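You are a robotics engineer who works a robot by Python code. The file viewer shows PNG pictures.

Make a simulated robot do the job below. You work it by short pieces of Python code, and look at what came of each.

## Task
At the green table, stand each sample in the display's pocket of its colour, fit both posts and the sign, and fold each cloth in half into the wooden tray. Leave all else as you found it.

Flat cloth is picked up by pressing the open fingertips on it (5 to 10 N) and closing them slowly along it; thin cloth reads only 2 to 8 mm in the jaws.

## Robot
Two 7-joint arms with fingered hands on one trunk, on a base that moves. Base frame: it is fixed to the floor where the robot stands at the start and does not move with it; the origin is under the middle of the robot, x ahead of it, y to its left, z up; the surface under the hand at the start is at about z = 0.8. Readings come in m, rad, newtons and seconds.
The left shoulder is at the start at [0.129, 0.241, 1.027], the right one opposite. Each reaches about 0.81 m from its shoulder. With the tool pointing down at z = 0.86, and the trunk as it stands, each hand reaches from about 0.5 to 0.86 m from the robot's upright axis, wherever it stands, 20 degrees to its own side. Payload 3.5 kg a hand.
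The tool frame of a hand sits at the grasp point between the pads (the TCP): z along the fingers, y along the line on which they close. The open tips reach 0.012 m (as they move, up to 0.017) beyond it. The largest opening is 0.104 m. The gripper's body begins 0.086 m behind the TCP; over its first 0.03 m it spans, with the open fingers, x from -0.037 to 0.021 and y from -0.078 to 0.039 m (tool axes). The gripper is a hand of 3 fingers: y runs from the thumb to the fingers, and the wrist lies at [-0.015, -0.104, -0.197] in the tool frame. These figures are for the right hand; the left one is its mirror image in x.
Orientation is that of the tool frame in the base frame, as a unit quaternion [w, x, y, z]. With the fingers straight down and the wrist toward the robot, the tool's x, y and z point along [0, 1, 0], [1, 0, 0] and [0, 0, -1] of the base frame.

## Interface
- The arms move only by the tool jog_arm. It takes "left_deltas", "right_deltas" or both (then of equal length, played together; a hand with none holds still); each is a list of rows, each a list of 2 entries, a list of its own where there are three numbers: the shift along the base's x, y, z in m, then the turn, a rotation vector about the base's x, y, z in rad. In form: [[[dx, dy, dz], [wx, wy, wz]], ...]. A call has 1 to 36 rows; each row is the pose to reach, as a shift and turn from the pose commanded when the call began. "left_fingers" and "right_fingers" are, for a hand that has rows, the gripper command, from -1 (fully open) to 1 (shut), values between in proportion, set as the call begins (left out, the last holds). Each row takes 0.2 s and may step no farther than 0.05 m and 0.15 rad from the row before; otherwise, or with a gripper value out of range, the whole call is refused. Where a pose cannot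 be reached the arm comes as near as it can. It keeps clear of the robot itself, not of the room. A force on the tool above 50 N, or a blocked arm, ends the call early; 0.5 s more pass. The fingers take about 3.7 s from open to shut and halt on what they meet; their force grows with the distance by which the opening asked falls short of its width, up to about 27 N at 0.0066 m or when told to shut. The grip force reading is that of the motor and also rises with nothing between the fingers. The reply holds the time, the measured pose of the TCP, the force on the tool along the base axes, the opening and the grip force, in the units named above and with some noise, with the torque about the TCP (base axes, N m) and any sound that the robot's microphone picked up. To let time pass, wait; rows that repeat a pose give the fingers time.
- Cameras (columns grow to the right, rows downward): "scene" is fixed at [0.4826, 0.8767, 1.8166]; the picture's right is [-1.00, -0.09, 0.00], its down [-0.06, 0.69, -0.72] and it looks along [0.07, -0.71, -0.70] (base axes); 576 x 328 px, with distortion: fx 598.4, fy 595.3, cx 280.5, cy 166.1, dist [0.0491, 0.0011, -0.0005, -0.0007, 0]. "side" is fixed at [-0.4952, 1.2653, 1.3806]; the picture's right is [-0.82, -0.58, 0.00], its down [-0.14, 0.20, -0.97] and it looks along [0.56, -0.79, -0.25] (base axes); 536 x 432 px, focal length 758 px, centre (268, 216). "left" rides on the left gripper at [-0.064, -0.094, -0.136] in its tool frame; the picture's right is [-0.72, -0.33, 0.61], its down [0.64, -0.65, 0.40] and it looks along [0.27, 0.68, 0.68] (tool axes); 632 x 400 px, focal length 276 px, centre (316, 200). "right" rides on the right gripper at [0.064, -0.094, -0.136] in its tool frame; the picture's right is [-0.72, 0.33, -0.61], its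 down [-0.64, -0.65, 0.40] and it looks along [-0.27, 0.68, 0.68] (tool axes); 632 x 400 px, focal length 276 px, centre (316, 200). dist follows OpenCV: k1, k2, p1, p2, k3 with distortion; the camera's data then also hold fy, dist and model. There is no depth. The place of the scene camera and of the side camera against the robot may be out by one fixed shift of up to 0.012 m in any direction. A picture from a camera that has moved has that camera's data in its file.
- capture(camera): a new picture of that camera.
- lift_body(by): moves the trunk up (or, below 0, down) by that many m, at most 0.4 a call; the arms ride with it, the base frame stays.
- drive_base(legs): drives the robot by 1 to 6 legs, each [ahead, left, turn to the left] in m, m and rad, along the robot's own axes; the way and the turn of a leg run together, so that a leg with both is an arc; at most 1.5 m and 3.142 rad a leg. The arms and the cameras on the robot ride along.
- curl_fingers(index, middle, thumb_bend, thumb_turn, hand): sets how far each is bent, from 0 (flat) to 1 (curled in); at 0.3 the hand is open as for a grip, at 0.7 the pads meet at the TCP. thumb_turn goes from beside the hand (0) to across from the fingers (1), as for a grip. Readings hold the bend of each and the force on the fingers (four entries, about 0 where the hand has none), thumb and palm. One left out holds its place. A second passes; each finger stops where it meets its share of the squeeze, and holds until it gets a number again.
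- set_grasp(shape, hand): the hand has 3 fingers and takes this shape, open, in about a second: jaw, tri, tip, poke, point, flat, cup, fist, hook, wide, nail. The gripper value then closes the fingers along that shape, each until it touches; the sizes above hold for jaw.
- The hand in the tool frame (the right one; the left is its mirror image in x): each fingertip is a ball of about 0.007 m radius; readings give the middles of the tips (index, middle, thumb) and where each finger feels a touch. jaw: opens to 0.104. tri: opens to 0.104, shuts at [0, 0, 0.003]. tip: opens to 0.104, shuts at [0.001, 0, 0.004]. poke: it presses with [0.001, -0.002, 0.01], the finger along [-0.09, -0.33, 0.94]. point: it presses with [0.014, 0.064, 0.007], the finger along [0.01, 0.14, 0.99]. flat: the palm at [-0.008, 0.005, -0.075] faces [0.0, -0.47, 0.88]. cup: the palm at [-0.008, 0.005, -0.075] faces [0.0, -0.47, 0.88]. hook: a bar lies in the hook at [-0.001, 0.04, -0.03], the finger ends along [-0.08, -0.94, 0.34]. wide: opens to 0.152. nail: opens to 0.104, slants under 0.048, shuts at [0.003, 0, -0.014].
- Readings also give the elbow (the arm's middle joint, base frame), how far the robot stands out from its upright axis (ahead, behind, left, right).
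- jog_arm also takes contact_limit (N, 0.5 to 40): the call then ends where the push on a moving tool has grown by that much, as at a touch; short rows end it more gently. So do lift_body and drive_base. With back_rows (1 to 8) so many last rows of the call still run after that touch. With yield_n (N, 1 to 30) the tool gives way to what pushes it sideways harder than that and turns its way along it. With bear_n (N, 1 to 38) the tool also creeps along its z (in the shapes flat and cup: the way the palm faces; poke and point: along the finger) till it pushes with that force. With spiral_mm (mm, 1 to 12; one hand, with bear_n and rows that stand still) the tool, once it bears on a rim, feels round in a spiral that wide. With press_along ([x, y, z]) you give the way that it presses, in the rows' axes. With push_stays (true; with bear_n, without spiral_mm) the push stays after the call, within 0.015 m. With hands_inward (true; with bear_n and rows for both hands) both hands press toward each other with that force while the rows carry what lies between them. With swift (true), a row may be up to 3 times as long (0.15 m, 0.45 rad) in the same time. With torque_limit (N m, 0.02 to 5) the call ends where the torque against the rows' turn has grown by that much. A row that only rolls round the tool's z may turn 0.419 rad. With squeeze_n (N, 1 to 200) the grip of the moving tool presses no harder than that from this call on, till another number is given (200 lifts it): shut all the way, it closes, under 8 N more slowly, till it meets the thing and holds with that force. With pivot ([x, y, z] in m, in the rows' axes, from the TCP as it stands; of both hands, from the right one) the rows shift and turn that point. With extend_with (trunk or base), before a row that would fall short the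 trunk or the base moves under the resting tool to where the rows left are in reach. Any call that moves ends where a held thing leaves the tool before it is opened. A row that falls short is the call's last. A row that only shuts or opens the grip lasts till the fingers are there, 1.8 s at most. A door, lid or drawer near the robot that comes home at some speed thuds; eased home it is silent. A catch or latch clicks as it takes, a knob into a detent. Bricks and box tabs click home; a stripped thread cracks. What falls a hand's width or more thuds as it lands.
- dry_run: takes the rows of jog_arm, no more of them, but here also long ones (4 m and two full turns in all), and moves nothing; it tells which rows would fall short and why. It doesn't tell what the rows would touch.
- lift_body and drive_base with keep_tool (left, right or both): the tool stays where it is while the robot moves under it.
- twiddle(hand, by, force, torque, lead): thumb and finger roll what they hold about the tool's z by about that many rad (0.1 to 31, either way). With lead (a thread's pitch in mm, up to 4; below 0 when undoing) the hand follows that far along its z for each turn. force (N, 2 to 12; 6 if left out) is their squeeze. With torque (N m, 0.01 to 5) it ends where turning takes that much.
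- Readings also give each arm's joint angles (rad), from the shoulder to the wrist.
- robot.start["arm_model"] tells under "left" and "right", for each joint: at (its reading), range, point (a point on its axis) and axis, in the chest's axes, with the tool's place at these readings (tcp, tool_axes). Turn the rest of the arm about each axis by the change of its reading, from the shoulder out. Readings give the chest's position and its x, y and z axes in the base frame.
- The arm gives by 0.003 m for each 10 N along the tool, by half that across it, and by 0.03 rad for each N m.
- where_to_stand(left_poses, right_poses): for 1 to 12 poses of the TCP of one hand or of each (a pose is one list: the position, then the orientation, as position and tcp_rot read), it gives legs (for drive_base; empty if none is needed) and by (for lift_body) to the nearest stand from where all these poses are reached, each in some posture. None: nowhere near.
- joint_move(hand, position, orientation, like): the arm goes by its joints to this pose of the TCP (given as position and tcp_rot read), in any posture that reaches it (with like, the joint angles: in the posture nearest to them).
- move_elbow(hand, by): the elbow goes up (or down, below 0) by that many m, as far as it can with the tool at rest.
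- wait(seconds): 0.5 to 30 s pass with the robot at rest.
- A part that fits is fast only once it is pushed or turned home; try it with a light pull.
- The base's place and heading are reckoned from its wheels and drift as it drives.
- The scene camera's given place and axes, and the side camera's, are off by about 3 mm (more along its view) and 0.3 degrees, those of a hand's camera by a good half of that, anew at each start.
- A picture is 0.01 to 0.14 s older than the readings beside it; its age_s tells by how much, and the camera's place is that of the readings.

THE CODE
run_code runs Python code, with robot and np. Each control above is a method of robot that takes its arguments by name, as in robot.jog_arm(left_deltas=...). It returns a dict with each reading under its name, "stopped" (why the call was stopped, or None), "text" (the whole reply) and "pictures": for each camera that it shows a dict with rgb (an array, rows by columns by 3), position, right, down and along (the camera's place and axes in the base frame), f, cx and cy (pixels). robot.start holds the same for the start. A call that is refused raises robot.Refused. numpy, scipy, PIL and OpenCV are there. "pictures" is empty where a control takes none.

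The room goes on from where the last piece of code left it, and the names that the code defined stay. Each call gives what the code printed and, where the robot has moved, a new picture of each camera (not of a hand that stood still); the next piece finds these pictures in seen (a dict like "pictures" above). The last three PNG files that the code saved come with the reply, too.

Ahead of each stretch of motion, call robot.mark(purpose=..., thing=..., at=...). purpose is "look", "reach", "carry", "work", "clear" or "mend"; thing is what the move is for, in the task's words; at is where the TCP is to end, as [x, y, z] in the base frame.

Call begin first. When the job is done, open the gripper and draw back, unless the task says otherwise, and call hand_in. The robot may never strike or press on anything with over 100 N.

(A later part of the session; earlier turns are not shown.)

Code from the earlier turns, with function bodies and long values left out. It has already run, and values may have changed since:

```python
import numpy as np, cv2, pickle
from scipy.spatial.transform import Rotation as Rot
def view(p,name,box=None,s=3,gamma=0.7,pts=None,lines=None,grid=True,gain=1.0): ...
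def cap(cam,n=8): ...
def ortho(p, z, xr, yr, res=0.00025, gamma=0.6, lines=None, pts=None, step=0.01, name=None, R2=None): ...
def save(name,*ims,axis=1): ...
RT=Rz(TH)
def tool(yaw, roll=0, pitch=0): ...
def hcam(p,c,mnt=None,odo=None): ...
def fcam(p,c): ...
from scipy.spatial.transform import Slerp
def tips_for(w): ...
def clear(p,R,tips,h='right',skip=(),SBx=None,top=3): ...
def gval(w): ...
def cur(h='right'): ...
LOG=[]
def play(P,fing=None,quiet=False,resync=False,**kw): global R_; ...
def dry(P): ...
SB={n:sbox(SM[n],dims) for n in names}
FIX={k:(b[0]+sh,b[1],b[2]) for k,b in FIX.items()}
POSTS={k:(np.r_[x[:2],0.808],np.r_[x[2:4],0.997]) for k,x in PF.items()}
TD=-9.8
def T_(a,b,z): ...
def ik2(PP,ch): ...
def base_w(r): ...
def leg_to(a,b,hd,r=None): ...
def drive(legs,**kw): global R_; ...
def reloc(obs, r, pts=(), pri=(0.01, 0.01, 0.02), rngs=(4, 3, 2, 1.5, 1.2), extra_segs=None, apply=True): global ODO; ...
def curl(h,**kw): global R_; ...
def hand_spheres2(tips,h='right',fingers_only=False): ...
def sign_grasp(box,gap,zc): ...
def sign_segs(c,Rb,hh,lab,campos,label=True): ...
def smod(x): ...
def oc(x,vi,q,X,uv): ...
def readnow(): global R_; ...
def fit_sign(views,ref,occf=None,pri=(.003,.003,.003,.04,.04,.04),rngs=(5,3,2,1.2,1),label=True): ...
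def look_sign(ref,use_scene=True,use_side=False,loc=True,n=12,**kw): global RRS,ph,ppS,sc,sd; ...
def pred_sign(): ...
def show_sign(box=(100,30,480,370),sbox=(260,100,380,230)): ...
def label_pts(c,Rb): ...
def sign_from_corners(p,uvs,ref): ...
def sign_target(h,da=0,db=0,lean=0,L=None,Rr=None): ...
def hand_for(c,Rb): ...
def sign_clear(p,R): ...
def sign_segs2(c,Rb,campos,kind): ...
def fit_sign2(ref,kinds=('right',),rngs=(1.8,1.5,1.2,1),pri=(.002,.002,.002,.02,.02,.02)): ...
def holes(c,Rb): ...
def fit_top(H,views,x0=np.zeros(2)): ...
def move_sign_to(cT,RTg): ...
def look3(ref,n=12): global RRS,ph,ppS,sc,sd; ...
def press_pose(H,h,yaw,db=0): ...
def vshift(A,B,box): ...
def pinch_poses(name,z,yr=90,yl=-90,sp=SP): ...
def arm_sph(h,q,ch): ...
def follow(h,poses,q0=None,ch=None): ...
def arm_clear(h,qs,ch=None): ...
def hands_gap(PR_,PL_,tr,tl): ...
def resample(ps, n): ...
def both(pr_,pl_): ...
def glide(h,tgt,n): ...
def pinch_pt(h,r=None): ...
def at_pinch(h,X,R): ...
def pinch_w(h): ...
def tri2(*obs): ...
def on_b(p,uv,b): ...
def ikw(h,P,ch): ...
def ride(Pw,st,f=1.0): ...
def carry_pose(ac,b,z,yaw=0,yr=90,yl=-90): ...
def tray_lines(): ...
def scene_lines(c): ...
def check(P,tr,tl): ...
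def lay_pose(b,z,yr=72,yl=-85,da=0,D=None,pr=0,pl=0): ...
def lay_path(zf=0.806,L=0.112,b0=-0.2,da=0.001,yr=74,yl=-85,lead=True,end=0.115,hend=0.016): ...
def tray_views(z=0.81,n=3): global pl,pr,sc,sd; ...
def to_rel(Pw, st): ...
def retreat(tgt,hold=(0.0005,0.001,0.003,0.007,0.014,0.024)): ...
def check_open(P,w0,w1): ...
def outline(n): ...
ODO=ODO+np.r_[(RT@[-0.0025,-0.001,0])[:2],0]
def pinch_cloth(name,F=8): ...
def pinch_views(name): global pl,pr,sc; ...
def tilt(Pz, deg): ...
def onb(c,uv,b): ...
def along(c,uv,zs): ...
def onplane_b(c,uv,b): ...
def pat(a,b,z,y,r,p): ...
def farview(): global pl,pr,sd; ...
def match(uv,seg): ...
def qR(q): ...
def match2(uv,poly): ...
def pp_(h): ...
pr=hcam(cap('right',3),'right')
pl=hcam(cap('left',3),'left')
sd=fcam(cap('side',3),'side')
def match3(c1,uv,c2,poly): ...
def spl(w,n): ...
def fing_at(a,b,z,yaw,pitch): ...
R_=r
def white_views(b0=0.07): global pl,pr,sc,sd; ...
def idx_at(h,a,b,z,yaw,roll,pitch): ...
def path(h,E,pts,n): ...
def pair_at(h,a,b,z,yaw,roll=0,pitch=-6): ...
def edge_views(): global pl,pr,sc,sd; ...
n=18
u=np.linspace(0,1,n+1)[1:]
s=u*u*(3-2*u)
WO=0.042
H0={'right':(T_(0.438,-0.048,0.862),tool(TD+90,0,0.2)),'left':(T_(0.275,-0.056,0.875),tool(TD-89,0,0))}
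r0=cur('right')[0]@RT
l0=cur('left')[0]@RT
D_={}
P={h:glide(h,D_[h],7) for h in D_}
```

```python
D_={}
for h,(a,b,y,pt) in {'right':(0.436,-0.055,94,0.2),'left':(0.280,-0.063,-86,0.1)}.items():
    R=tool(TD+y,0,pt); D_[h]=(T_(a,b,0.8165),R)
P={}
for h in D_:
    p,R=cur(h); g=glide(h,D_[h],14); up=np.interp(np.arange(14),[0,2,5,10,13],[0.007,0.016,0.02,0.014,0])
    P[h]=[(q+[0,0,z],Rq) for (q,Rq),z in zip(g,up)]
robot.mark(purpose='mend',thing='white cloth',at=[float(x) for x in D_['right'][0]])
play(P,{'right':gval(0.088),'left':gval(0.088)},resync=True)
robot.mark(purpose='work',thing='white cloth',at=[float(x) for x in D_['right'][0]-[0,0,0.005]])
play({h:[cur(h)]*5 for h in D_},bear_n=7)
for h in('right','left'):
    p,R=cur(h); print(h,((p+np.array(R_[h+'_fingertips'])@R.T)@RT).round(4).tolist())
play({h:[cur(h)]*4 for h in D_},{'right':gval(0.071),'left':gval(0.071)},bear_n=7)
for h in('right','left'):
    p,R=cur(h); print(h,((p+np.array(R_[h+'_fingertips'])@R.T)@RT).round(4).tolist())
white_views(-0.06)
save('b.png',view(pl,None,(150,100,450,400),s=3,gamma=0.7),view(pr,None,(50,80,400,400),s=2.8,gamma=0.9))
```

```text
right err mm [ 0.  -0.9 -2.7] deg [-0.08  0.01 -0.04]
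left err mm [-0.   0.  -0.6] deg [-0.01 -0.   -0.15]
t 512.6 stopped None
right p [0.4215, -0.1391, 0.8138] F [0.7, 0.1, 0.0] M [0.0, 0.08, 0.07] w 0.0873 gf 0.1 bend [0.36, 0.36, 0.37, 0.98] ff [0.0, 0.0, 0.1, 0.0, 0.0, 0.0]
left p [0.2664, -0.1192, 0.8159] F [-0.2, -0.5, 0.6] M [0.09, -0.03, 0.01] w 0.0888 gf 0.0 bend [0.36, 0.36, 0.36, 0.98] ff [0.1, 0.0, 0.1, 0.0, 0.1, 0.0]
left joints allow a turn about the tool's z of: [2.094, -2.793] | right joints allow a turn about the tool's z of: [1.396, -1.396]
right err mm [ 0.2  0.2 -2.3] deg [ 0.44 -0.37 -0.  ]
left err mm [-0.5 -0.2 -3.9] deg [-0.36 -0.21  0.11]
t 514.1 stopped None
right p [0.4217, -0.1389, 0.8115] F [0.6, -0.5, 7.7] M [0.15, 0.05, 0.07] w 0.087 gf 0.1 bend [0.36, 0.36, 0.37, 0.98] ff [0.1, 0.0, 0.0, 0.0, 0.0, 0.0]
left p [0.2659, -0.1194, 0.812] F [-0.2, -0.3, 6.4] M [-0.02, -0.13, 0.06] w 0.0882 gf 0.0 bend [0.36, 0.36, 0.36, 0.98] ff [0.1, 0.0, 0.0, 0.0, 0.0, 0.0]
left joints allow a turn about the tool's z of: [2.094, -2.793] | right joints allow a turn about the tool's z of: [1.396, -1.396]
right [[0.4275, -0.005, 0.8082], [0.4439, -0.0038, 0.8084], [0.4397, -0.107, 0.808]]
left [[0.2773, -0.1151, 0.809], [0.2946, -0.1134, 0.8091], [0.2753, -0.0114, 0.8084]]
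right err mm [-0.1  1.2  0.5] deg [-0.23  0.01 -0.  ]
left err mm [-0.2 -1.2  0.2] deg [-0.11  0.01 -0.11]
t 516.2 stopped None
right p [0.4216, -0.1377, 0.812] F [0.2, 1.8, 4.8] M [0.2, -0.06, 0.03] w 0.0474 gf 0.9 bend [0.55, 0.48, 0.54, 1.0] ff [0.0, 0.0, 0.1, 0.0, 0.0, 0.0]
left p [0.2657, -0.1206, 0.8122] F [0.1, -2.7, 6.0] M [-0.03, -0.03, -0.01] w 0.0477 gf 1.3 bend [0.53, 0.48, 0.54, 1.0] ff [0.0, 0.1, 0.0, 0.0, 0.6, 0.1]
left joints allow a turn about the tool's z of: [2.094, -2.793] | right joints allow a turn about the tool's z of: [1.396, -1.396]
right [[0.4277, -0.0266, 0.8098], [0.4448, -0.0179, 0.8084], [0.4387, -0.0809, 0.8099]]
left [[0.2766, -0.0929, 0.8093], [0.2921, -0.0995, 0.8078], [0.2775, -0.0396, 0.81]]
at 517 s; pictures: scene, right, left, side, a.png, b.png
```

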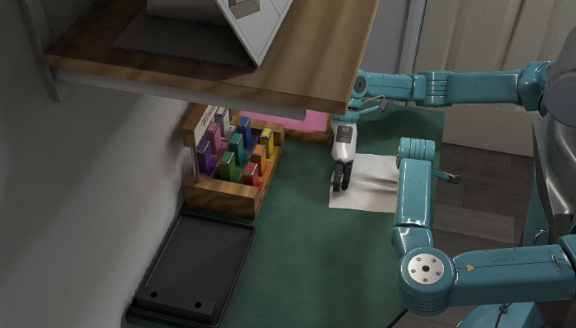

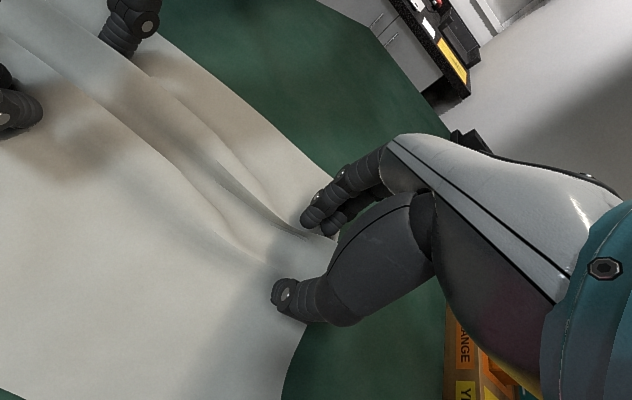

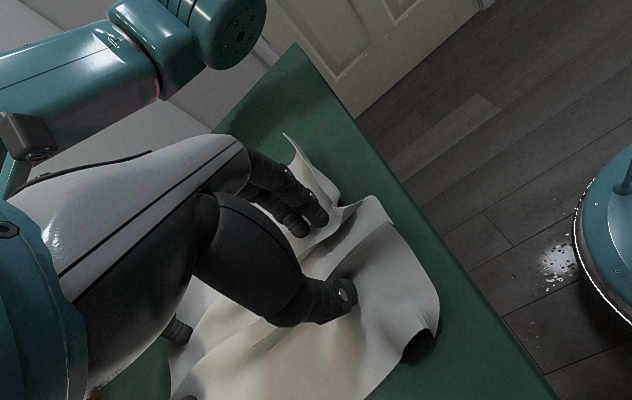

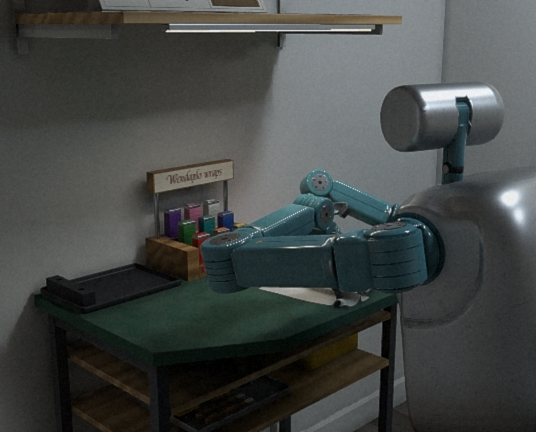

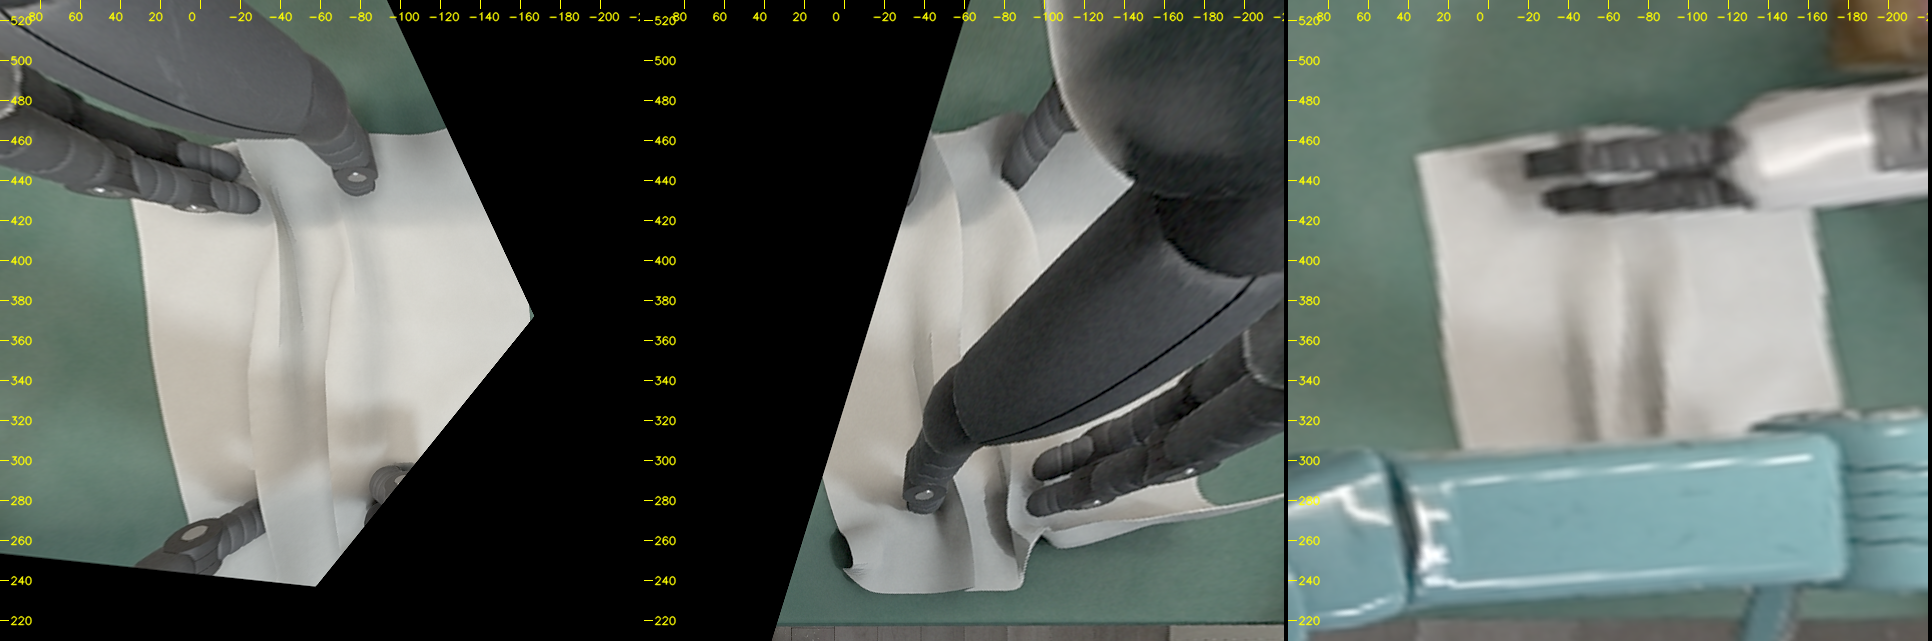

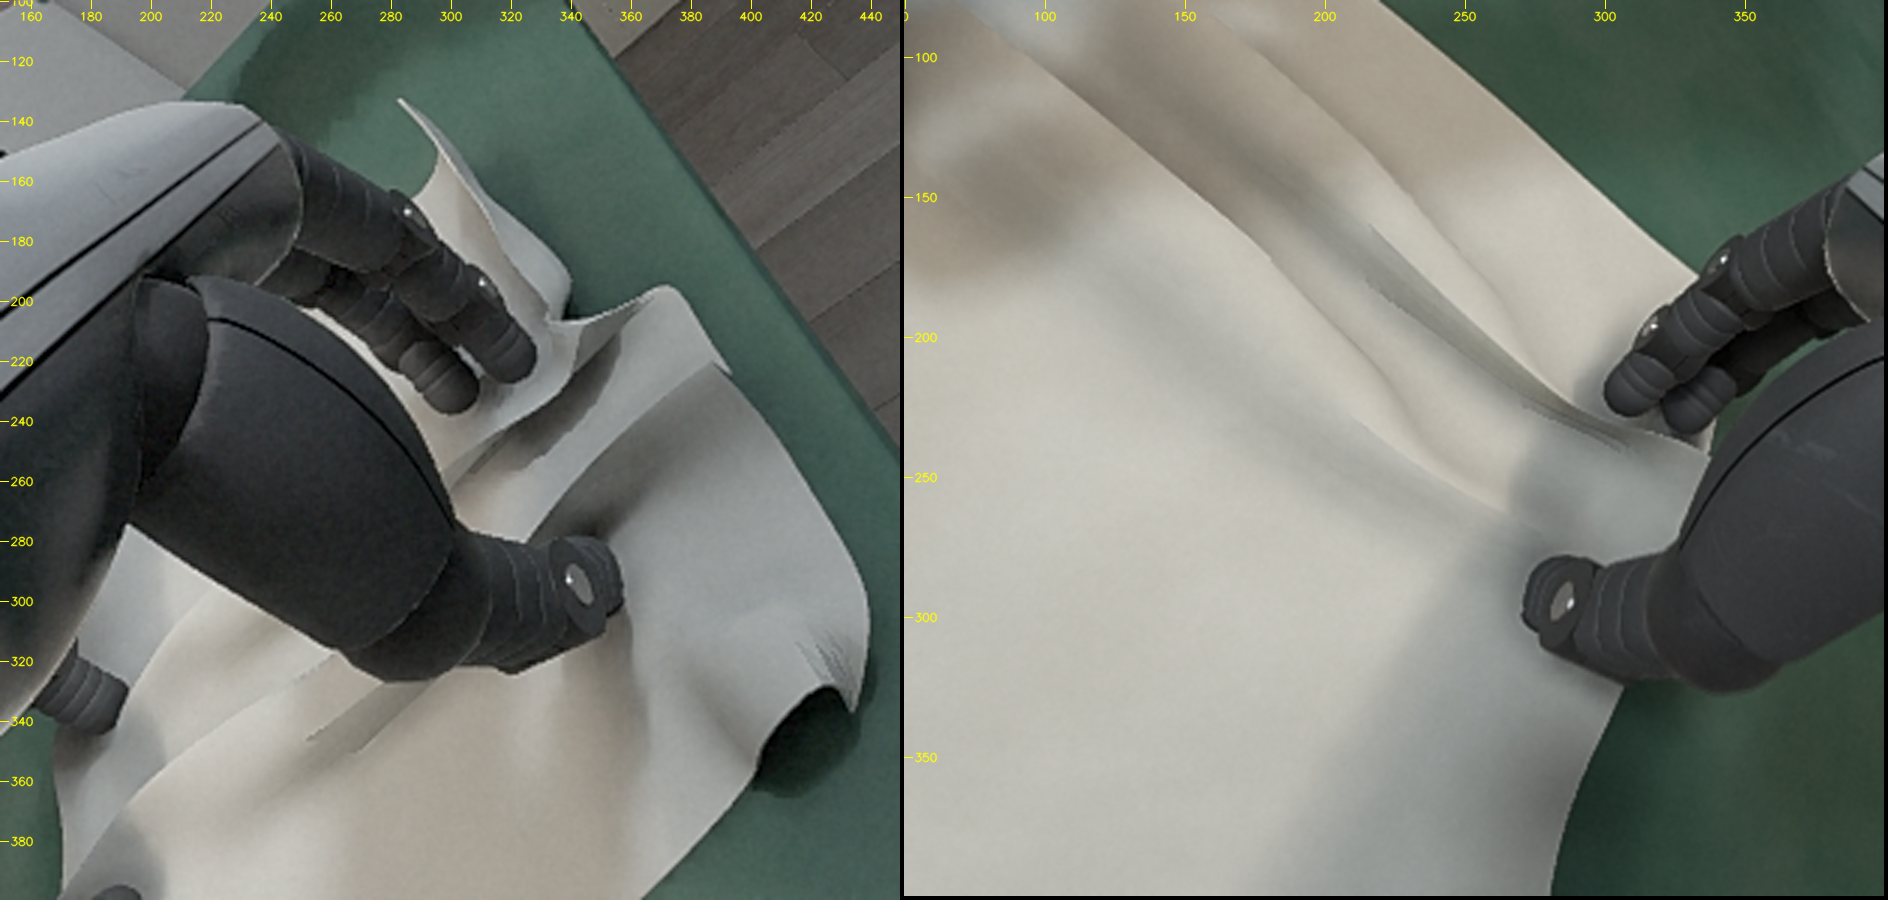

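```python
D_={}
for h,(a,b,y,pt) in {'right':(0.428,-0.071,93,0.2),'left':(0.288,-0.078,-88,0.1)}.items():
    R=tool(TD+y,0,pt); D_[h]=(T_(a,b,0.842),R)
P={}
for h in D_:
    p,R=cur(h); Sl=Slerp([0,1],Rot.from_matrix([R,D_[h][1]]))
    P[h]=[(np.r_[(p+(D_[h][0]-p)*u)[:2],p[2]+z],Sl(u).as_matrix()) for u,z in[(0,0.005),(0,0.014),(0.05,0.024),(0.25,0.031),(0.55,0.034),(0.82,0.034),(0.96,0.034),(1,0.033)]]
robot.mark(purpose='reach',thing='white cloth',at=[float(x) for x in D_['right'][0]])
play({h:P[h][:3] for h in P},resync=True,quiet=True)
play({h:P[h][3:] for h in P},{'right':gval(0.028),'left':gval(0.028)})
pr=hcam(cap('right',4),'right'); pl=hcam(cap('left',4),'left'); sc=fcam(cap('scene',4),'scene')
def enh(im,lo=40,hi=99.5):
    a=np.array(im).astype(float); g=a.mean(2); m=(g>np.percentile(g,lo)); l,h=np.percentile(g[m],[8,hi]); return np.clip((a-l*0.9)/(h-l*0.9),0,1)*255
from PIL import Image
Image.fromarray(np.hstack([enh(ortho(c,0.81,(0.22,0.49),(-0.20,0.05),res=0.0003,R2=RT,step=0.01)) for c in(pr,pl)]).astype(np.uint8)).save('a.png')
save('b.png',view(pl,None,(150,100,450,400),s=3,gamma=0.7),view(pr,None,(50,80,400,400),s=2.8,gamma=1.1))
```

```text
right err mm [-0.2 -0.   0.4] deg [-0.09 -0.1   0.27]
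left err mm [-0.   0.1  0.4] deg [ 0.09 -0.13 -0.22]
t 519.6 stopped None
right p [0.4106, -0.1526, 0.8454] F [0.4, 0.0, 0.2] M [0.0, 0.05, 0.03] w 0.0282 gf 0.1 bend [0.61, 0.59, 0.59, 1.0] ff [0.0, 0.1, 0.1, 0.0, 0.0, 0.0]
left p [0.2717, -0.1353, 0.8456] F [-0.6, -0.2, 0.7] M [0.06, -0.1, 0.04] w 0.0288 gf 0.0 bend [0.62, 0.6, 0.59, 1.0] ff [0.0, 0.0, 0.0, 0.0, 0.0, 0.0]
left joints allow a turn about the tool's z of: [1.745, -2.618] | right joints allow a turn about the tool's z of: [1.222, -2.094]
at 520 s; pictures: scene, right, left, side, a.png, b.png
```

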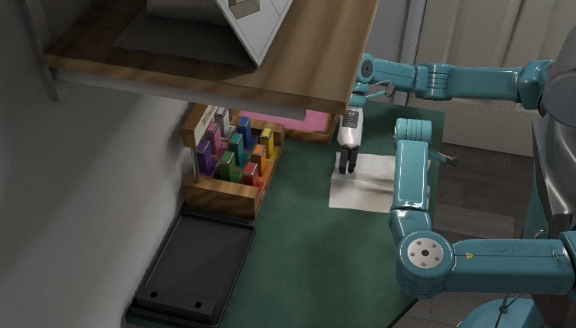

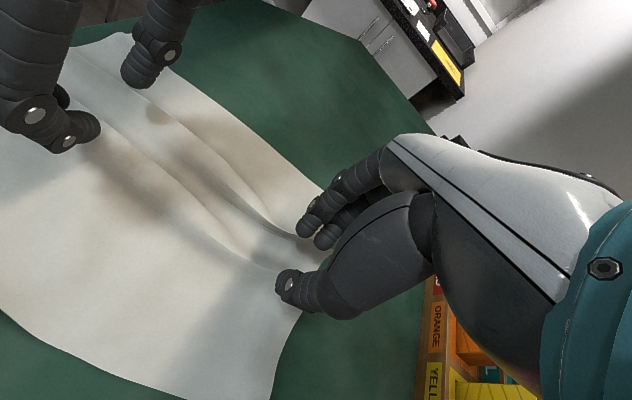

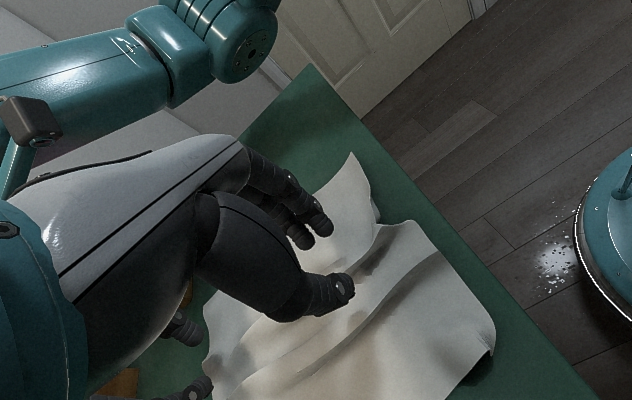

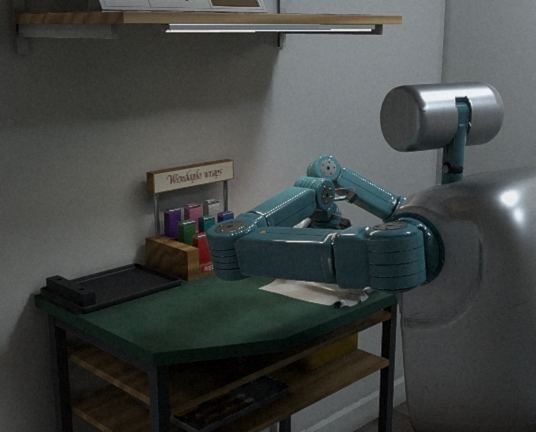

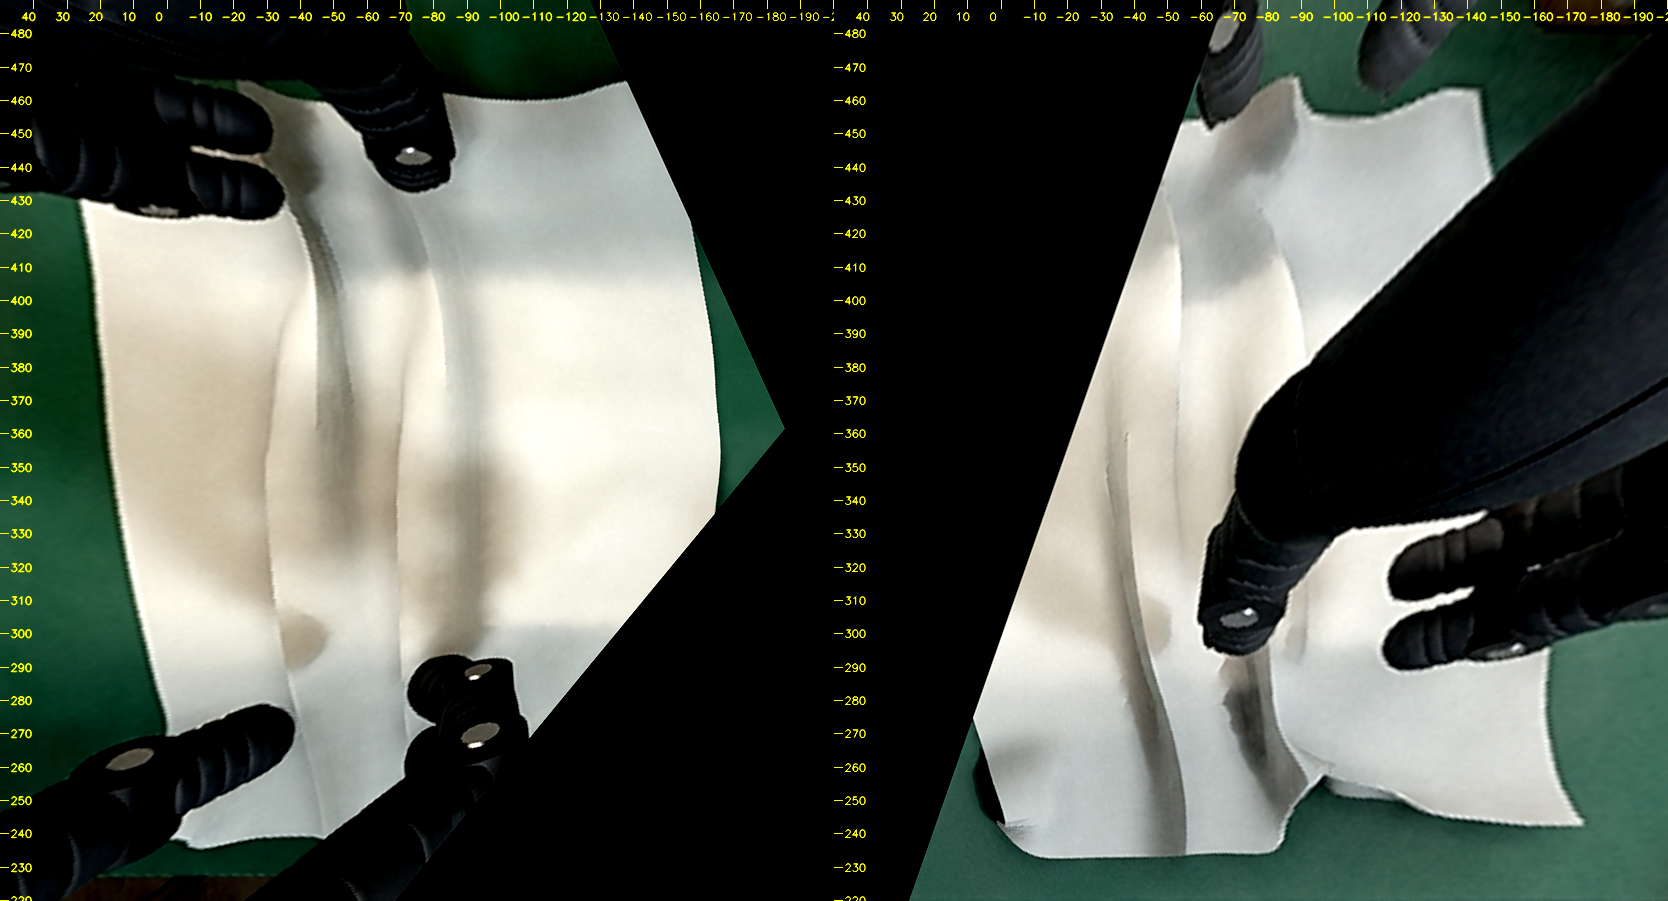

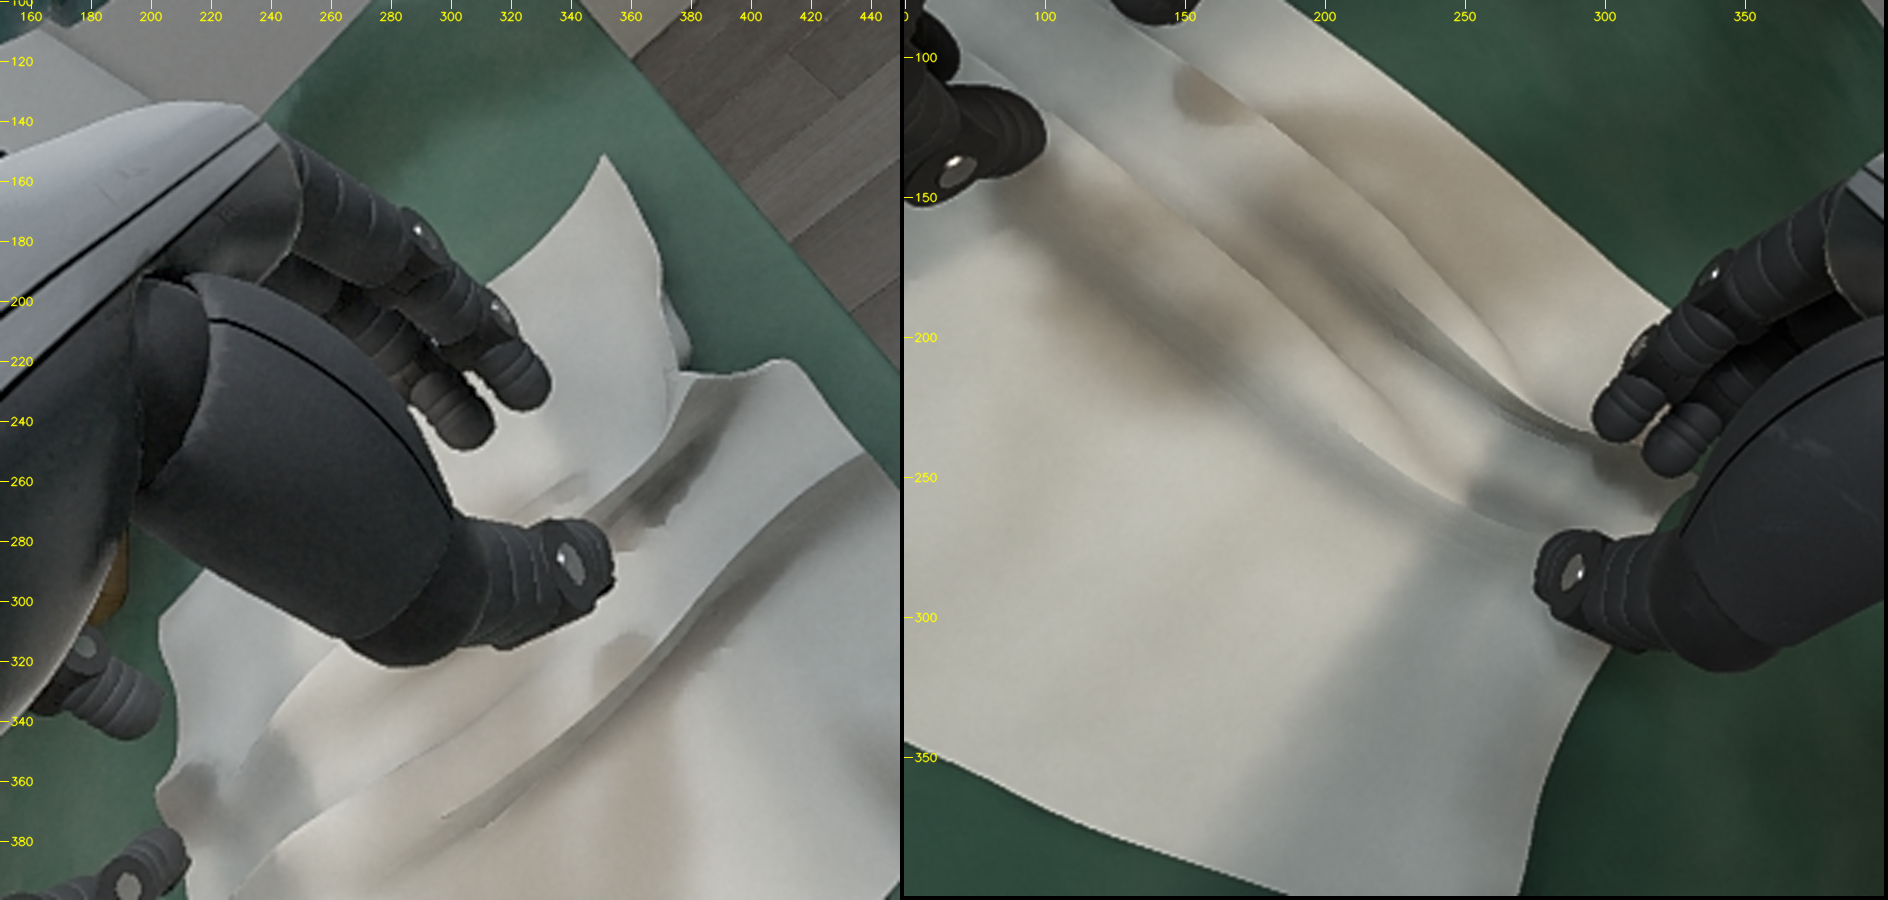

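```python
print(base_w(R_)[0]@RT, R_['right_joint angles'],R_['left_joint angles'])
print(FIX if len(str(FIX))<3000 else str(FIX)[:3000])
```

```text
[-0.1513 -0.0182  0.    ] [1.395, 0.497, -0.745, 1.553, 1.51, -1.59, -0.667] [1.744, 0.197, -1.375, 1.798, 1.517, -1.119, -0.068]
{'table': (array([ 0.4955, -0.0719,  0.7862]), array([[ 0.9854,  0.1702,  0.    ],
       [-0.1702,  0.9854, -0.    ],
       [-0.    ,  0.    ,  1.    ]]), array([0.2785, 0.395 , 0.0155])), 'wall': (array([ 0.8767, -0.153 ,  1.2507]), array([[ 0.9854,  0.1702,  0.    ],
       [-0.1702,  0.9854, -0.    ],
       [-0.    ,  0.    ,  1.    ]]), array([0.111, 2.   , 1.25 ])), 'shelf': (array([ 0.5811, -0.1223,  1.3857]), array([[ 0.9854,  0.1702,  0.    ],
       [-0.1702,  0.9854, -0.    ],
       [-0.    ,  0.    ,  1.    ]]), array([0.2075, 0.43  , 0.035 ])), 'blockL': (array([ 0.6922, -0.0197,  0.8377]), array([[ 0.9854,  0.1702,  0.    ],
       [-0.1702,  0.9854, -0.    ],
       [-0.    ,  0.    ,  1.    ]]), array([0.0805, 0.017 , 0.037 ])), 'blockR': (array([ 0.6541, -0.2406,  0.8377]), array([[ 0.9854,  0.1702,  0.    ],
       [-0.1702,  0.9854, -0.    ],
       [-0.    ,  0.    ,  1.    ]]), array([0.0805, 0.0172, 0.037 ])), 'tier0': (array([ 0.6204, -0.1209,  0.8157]), array([[ 0.9854,  0.1702,  0.    ],
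       [-0.1702,  0.9854, -0.    ],
       [-0.    ,  0.    ,  1.    ]]), array([0.027, 0.095, 0.015])), 'tier1': (array([ 0.6737, -0.1301,  0.8267]), array([[ 0.9854,  0.1702,  0.    ],
       [-0.1702,  0.9854, -0.    ],
       [-0.    ,  0.    ,  1.    ]]), array([0.027, 0.095, 0.026])), 'tier2': (array([ 0.7264, -0.1392,  0.8377]), array([[ 0.9854,  0.1702,  0.    ],
       [-0.1702,  0.9854, -0.    ],
       [-0.    ,  0.    ,  1.    ]]), array([0.0265, 0.095 , 0.037 ])), 'holder': (array([0.7363, 0.2559, 0.8227]), array([[ 0.9854,  0.1702,  0.    ],
       [-0.1702,  0.9854, -0.    ],
       [-0.    ,  0.    ,  1.    ]]), array([0.075, 0.017, 0.02 ])), 'sign': (array([ 0.7266, -0.1397,  1.0166]), array([[ 0.987 ,  0.1601, -0.0133],
       [-0.1601,  0.9871, -0.0019],
       [ 0.0128,  0.004 ,  0.9999]]), array([0.0129, 0.1285, 0.0245])), 'trayL': (array([ 0.5977, -0.2717,  0.8175]), array([[ 0.9854,  0.1702,  0.    ],
       [-0.1702,  0.9854, -0.    ],
       [-0.    ,  0.    ,  1.    ]]), array([0.1418, 0.002 , 0.0175])), 'trayR': (array([ 0.5645, -0.4639,  0.8175]), array([[ 0.9854,  0.1702,  0.    ],
       [-0.1702,  0.9854, -0.    ],
       [-0.    ,  0.    ,  1.    ]]), array([0.1418, 0.002 , 0.0175])), 'trayF': (array([ 0.4437, -0.344 ,  0.8175]), array([[ 0.9854,  0.1702,  0.    ],
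       [-0.1702,  0.9854, -0.    ],
       [-0.    ,  0.    ,  1.    ]]), array([0.0023, 0.0995, 0.0175])), 'trayB': (array([ 0.7188, -0.3916,  0.8175]), array([[ 0.9854,  0.1702,  0.    ],
       [-0.1702,  0.9854, -0.    ],
       [-0.    ,  0.    ,  1.    ]]), array([0.002 , 0.0995, 0.0175]))}
at 520 s; pictures: none, as the robot has not moved
```

```python
import inspect
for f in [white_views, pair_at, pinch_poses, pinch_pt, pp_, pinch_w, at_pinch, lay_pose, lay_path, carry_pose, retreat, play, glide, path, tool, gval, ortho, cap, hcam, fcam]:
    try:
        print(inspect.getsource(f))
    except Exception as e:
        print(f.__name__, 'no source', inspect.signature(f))
```

```text
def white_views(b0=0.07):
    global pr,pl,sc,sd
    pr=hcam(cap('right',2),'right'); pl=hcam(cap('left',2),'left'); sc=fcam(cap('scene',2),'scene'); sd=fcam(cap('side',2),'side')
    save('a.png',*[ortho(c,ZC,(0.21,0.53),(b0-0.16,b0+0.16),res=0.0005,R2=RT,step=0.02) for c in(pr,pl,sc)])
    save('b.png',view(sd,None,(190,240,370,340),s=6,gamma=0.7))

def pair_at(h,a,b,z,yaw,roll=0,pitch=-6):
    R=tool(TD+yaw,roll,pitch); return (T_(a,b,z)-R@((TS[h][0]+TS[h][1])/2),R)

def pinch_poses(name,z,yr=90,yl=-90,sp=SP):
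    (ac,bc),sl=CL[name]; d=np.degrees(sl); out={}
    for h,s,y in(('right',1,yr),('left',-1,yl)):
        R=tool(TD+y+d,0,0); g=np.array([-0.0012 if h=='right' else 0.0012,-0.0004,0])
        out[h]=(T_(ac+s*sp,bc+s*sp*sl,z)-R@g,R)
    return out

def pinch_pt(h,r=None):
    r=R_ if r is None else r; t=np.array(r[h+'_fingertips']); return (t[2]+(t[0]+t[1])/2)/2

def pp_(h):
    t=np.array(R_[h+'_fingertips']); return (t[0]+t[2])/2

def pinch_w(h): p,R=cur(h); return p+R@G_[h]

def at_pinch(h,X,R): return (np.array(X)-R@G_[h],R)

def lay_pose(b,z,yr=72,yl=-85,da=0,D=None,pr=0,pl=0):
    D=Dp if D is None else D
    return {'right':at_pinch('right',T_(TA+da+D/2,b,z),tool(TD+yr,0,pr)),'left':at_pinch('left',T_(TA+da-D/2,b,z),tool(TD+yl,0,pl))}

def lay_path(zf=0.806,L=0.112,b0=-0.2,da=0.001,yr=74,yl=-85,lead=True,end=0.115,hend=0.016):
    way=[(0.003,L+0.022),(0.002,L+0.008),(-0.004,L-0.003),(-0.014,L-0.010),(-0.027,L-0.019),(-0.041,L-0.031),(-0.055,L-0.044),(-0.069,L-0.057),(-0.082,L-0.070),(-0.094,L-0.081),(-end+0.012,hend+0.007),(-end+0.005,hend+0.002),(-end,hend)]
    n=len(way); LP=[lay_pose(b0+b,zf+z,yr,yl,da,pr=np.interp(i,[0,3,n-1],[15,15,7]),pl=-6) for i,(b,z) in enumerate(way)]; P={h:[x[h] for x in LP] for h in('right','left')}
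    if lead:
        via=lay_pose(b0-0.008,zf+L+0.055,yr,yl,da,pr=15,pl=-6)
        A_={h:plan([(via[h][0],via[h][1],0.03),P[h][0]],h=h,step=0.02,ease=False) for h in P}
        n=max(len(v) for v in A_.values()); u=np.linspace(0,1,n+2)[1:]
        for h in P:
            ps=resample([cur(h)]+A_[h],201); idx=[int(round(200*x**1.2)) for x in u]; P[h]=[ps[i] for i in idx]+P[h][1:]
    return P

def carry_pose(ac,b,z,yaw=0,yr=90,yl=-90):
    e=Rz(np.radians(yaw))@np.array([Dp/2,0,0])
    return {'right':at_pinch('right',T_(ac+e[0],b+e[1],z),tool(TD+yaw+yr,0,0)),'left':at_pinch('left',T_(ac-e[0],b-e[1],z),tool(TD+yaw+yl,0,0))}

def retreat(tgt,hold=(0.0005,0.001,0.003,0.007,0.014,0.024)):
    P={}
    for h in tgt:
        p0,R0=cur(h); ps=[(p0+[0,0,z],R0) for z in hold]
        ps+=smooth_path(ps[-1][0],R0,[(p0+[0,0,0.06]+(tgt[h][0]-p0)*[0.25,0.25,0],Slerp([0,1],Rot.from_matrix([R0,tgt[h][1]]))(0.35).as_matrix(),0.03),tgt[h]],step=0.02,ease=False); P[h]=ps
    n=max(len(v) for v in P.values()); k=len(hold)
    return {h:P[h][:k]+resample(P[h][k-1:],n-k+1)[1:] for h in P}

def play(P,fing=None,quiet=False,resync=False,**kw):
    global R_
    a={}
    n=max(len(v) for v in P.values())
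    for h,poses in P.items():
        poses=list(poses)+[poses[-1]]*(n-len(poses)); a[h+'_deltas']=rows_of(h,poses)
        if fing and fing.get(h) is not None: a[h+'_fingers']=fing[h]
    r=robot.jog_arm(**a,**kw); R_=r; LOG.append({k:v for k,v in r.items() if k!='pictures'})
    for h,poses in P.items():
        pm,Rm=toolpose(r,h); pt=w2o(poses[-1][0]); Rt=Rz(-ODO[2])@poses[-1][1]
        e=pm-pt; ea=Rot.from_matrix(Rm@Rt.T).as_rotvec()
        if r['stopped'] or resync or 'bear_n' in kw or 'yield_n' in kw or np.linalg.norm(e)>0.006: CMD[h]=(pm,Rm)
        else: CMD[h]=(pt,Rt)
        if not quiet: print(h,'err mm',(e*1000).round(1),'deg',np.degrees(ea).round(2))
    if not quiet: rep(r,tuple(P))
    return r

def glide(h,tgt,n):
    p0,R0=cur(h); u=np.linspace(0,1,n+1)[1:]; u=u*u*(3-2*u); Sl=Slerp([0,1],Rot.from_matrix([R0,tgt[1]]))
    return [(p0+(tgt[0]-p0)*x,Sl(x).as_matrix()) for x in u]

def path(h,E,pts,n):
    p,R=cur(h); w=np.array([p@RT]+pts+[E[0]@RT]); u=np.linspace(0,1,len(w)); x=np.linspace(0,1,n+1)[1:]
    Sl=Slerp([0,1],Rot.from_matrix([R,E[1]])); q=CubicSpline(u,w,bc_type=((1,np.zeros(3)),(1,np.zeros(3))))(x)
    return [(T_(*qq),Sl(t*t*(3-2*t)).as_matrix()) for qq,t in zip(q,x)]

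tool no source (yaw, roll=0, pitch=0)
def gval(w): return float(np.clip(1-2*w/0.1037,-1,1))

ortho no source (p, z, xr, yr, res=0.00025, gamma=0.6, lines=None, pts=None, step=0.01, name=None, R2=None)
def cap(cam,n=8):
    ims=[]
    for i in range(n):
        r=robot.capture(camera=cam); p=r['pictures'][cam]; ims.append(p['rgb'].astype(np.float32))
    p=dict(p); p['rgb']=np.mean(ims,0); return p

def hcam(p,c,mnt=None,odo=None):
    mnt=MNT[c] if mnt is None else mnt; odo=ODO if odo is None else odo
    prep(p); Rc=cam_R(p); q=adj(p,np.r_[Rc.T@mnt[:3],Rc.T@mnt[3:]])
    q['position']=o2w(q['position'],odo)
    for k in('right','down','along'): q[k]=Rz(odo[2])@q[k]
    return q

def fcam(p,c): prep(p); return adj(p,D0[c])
at 520 s; pictures: none, as the robot has not moved
```

```python
white_views(-0.07)
save('c.png',view(sc,None,(100,60,420,300),s=4,gamma=0.7))
print(cur('right')[0]@RT,cur('left')[0]@RT, base_w())
```

```text
Traceback (most recent call last):
  File "code221", line 3, in <module>
    print(cur('right')[0]@RT,cur('left')[0]@RT, base_w())
                                                ~~~~~~^^
TypeError: base_w() missing 1 required positional argument: 'r'
at 520 s; pictures: a.png, b.png, c.png
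```

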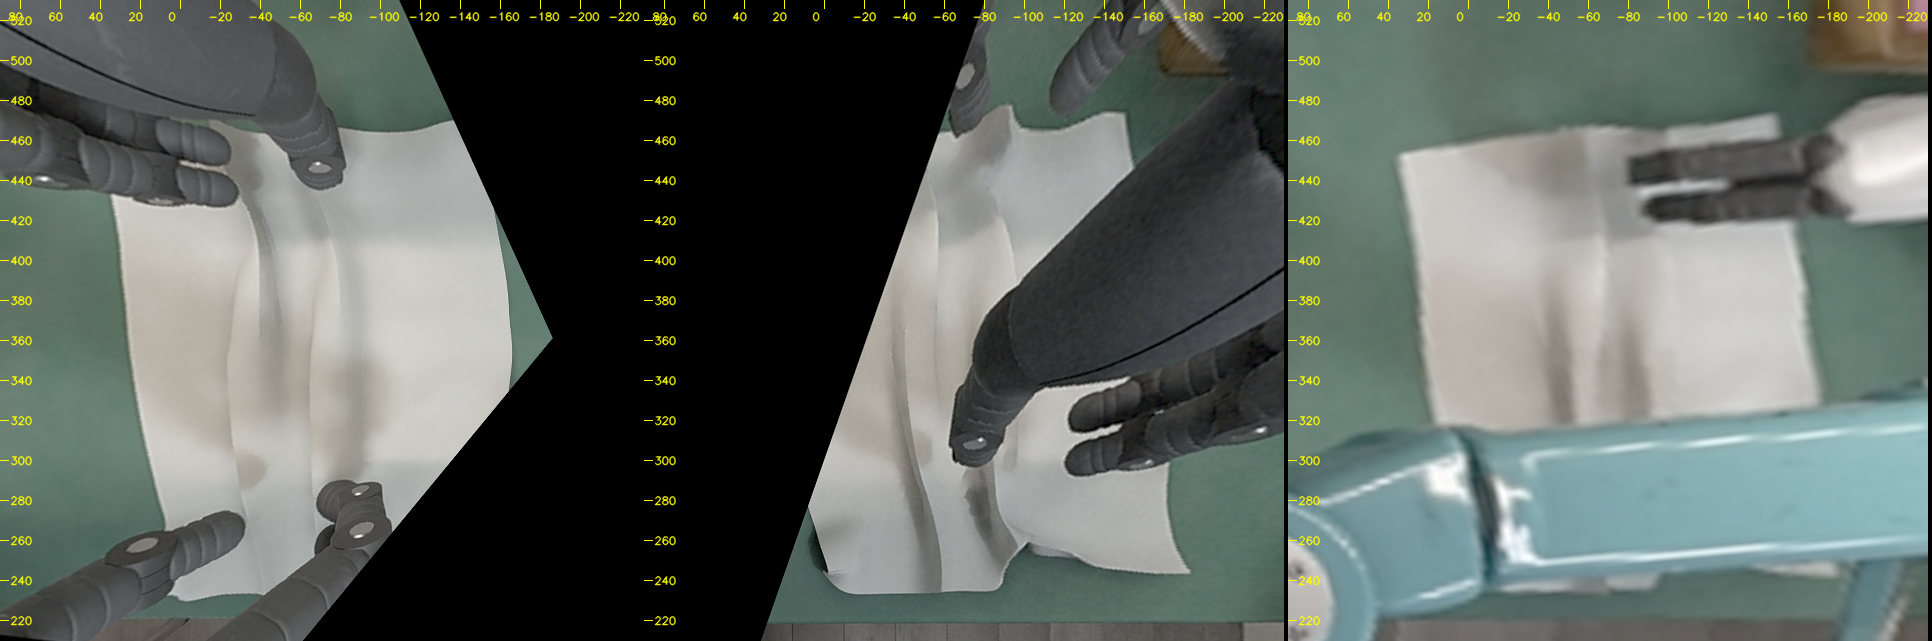

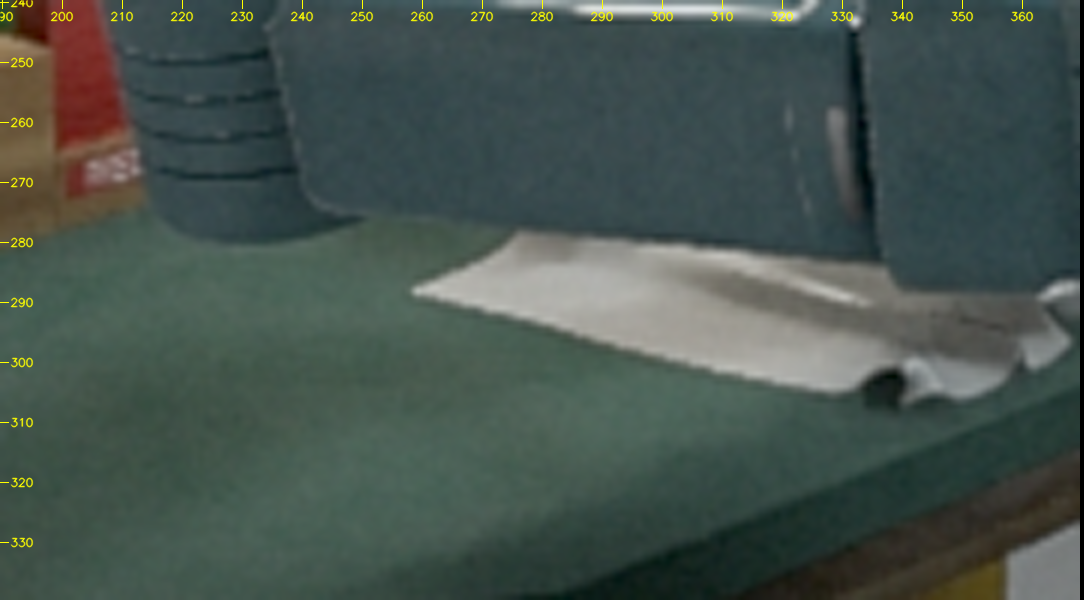

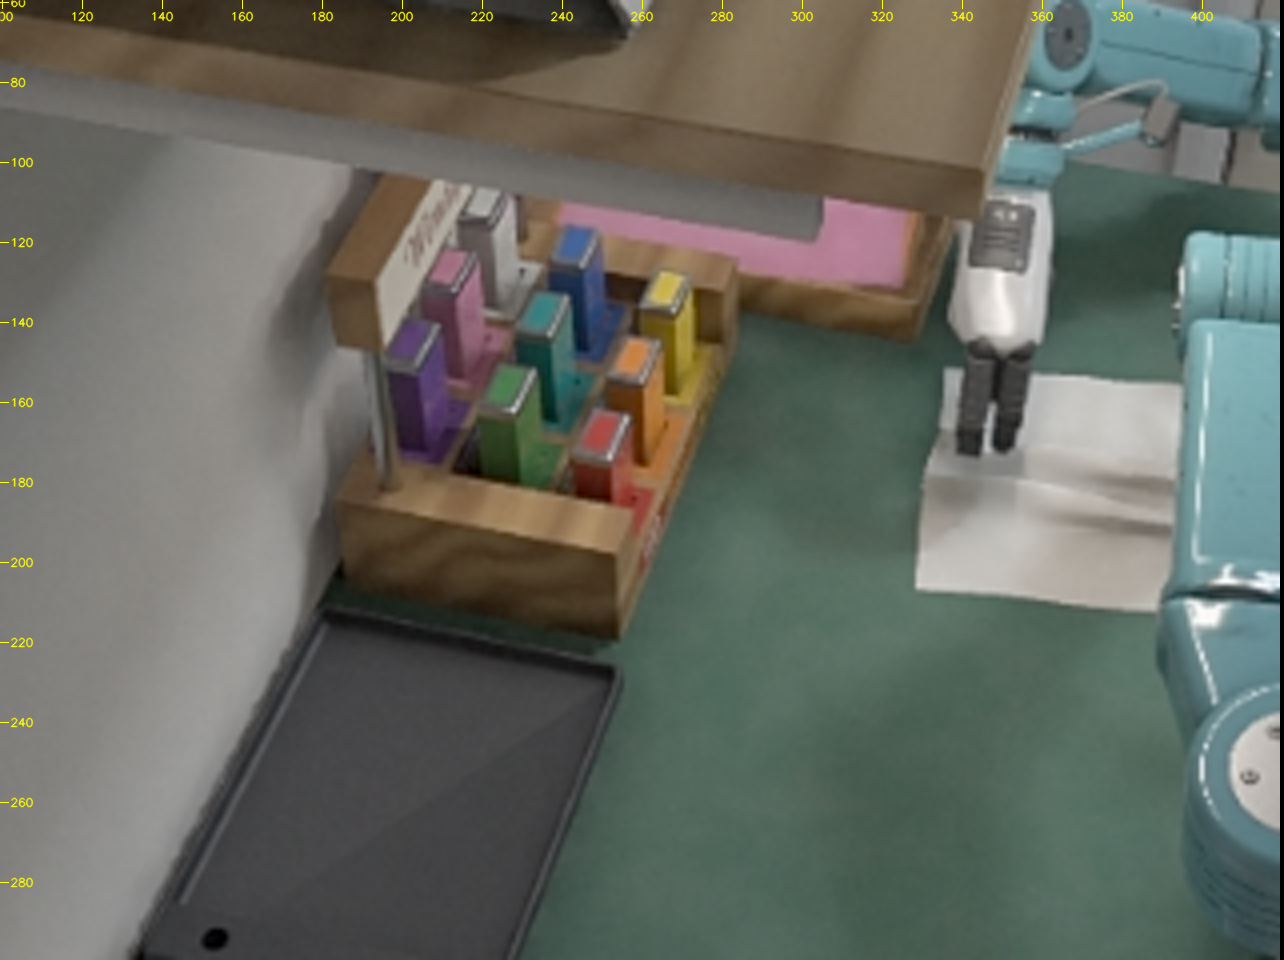

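```python
print(set((l.get('right_shape'),l.get('left_shape')) for l in LOG))
print(list(FIX), list(SB), list(POSTS))
print(ODO, base_w(R_))
for yaw in (0,-20,20):
    E=(T_(0.628,-0.211,0.86),tool(TD+yaw,0,0)); P={'right':glide('right',E,16)}
    print(yaw,dry(P)); print(clear(T_(0.628,-0.211,0.815),E[1],tips_for(0.06),'right'))
```

```text
{('fingers', 'jaw'), ('poke', 'jaw'), ('jaw', 'jaw')}
['table', 'wall', 'shelf', 'blockL', 'blockR', 'tier0', 'tier1', 'tier2', 'holder', 'sign', 'trayL', 'trayR', 'trayF', 'trayB'] ['purple', 'blue', 'green', 'white', 'yellow', 'red', 'orange', 'teal', 'pink'] ['postL', 'postR']
[-0.0015  0.0103  0.0021] (array([-0.1522,  0.0078,  0.    ]), np.float64(-0.0729042096706422))
0 every row is in reach
[(1.3, 'table', 'middle2'), (24.9, 'trayL', 'index1'), (45.7, 'blockR', 'index0')]
-20 every row is in reach
[(1.3, 'table', 'middle2'), (18.9, 'trayL', 'thumb1'), (42.4, 'blockR', 'thumb0')]
20 every row is in reach
[(1.3, 'table', 'middle2'), (11.2, 'trayL', 'index1'), (34.9, 'blockR', 'index0')]
at 520 s; pictures: scene, side
```

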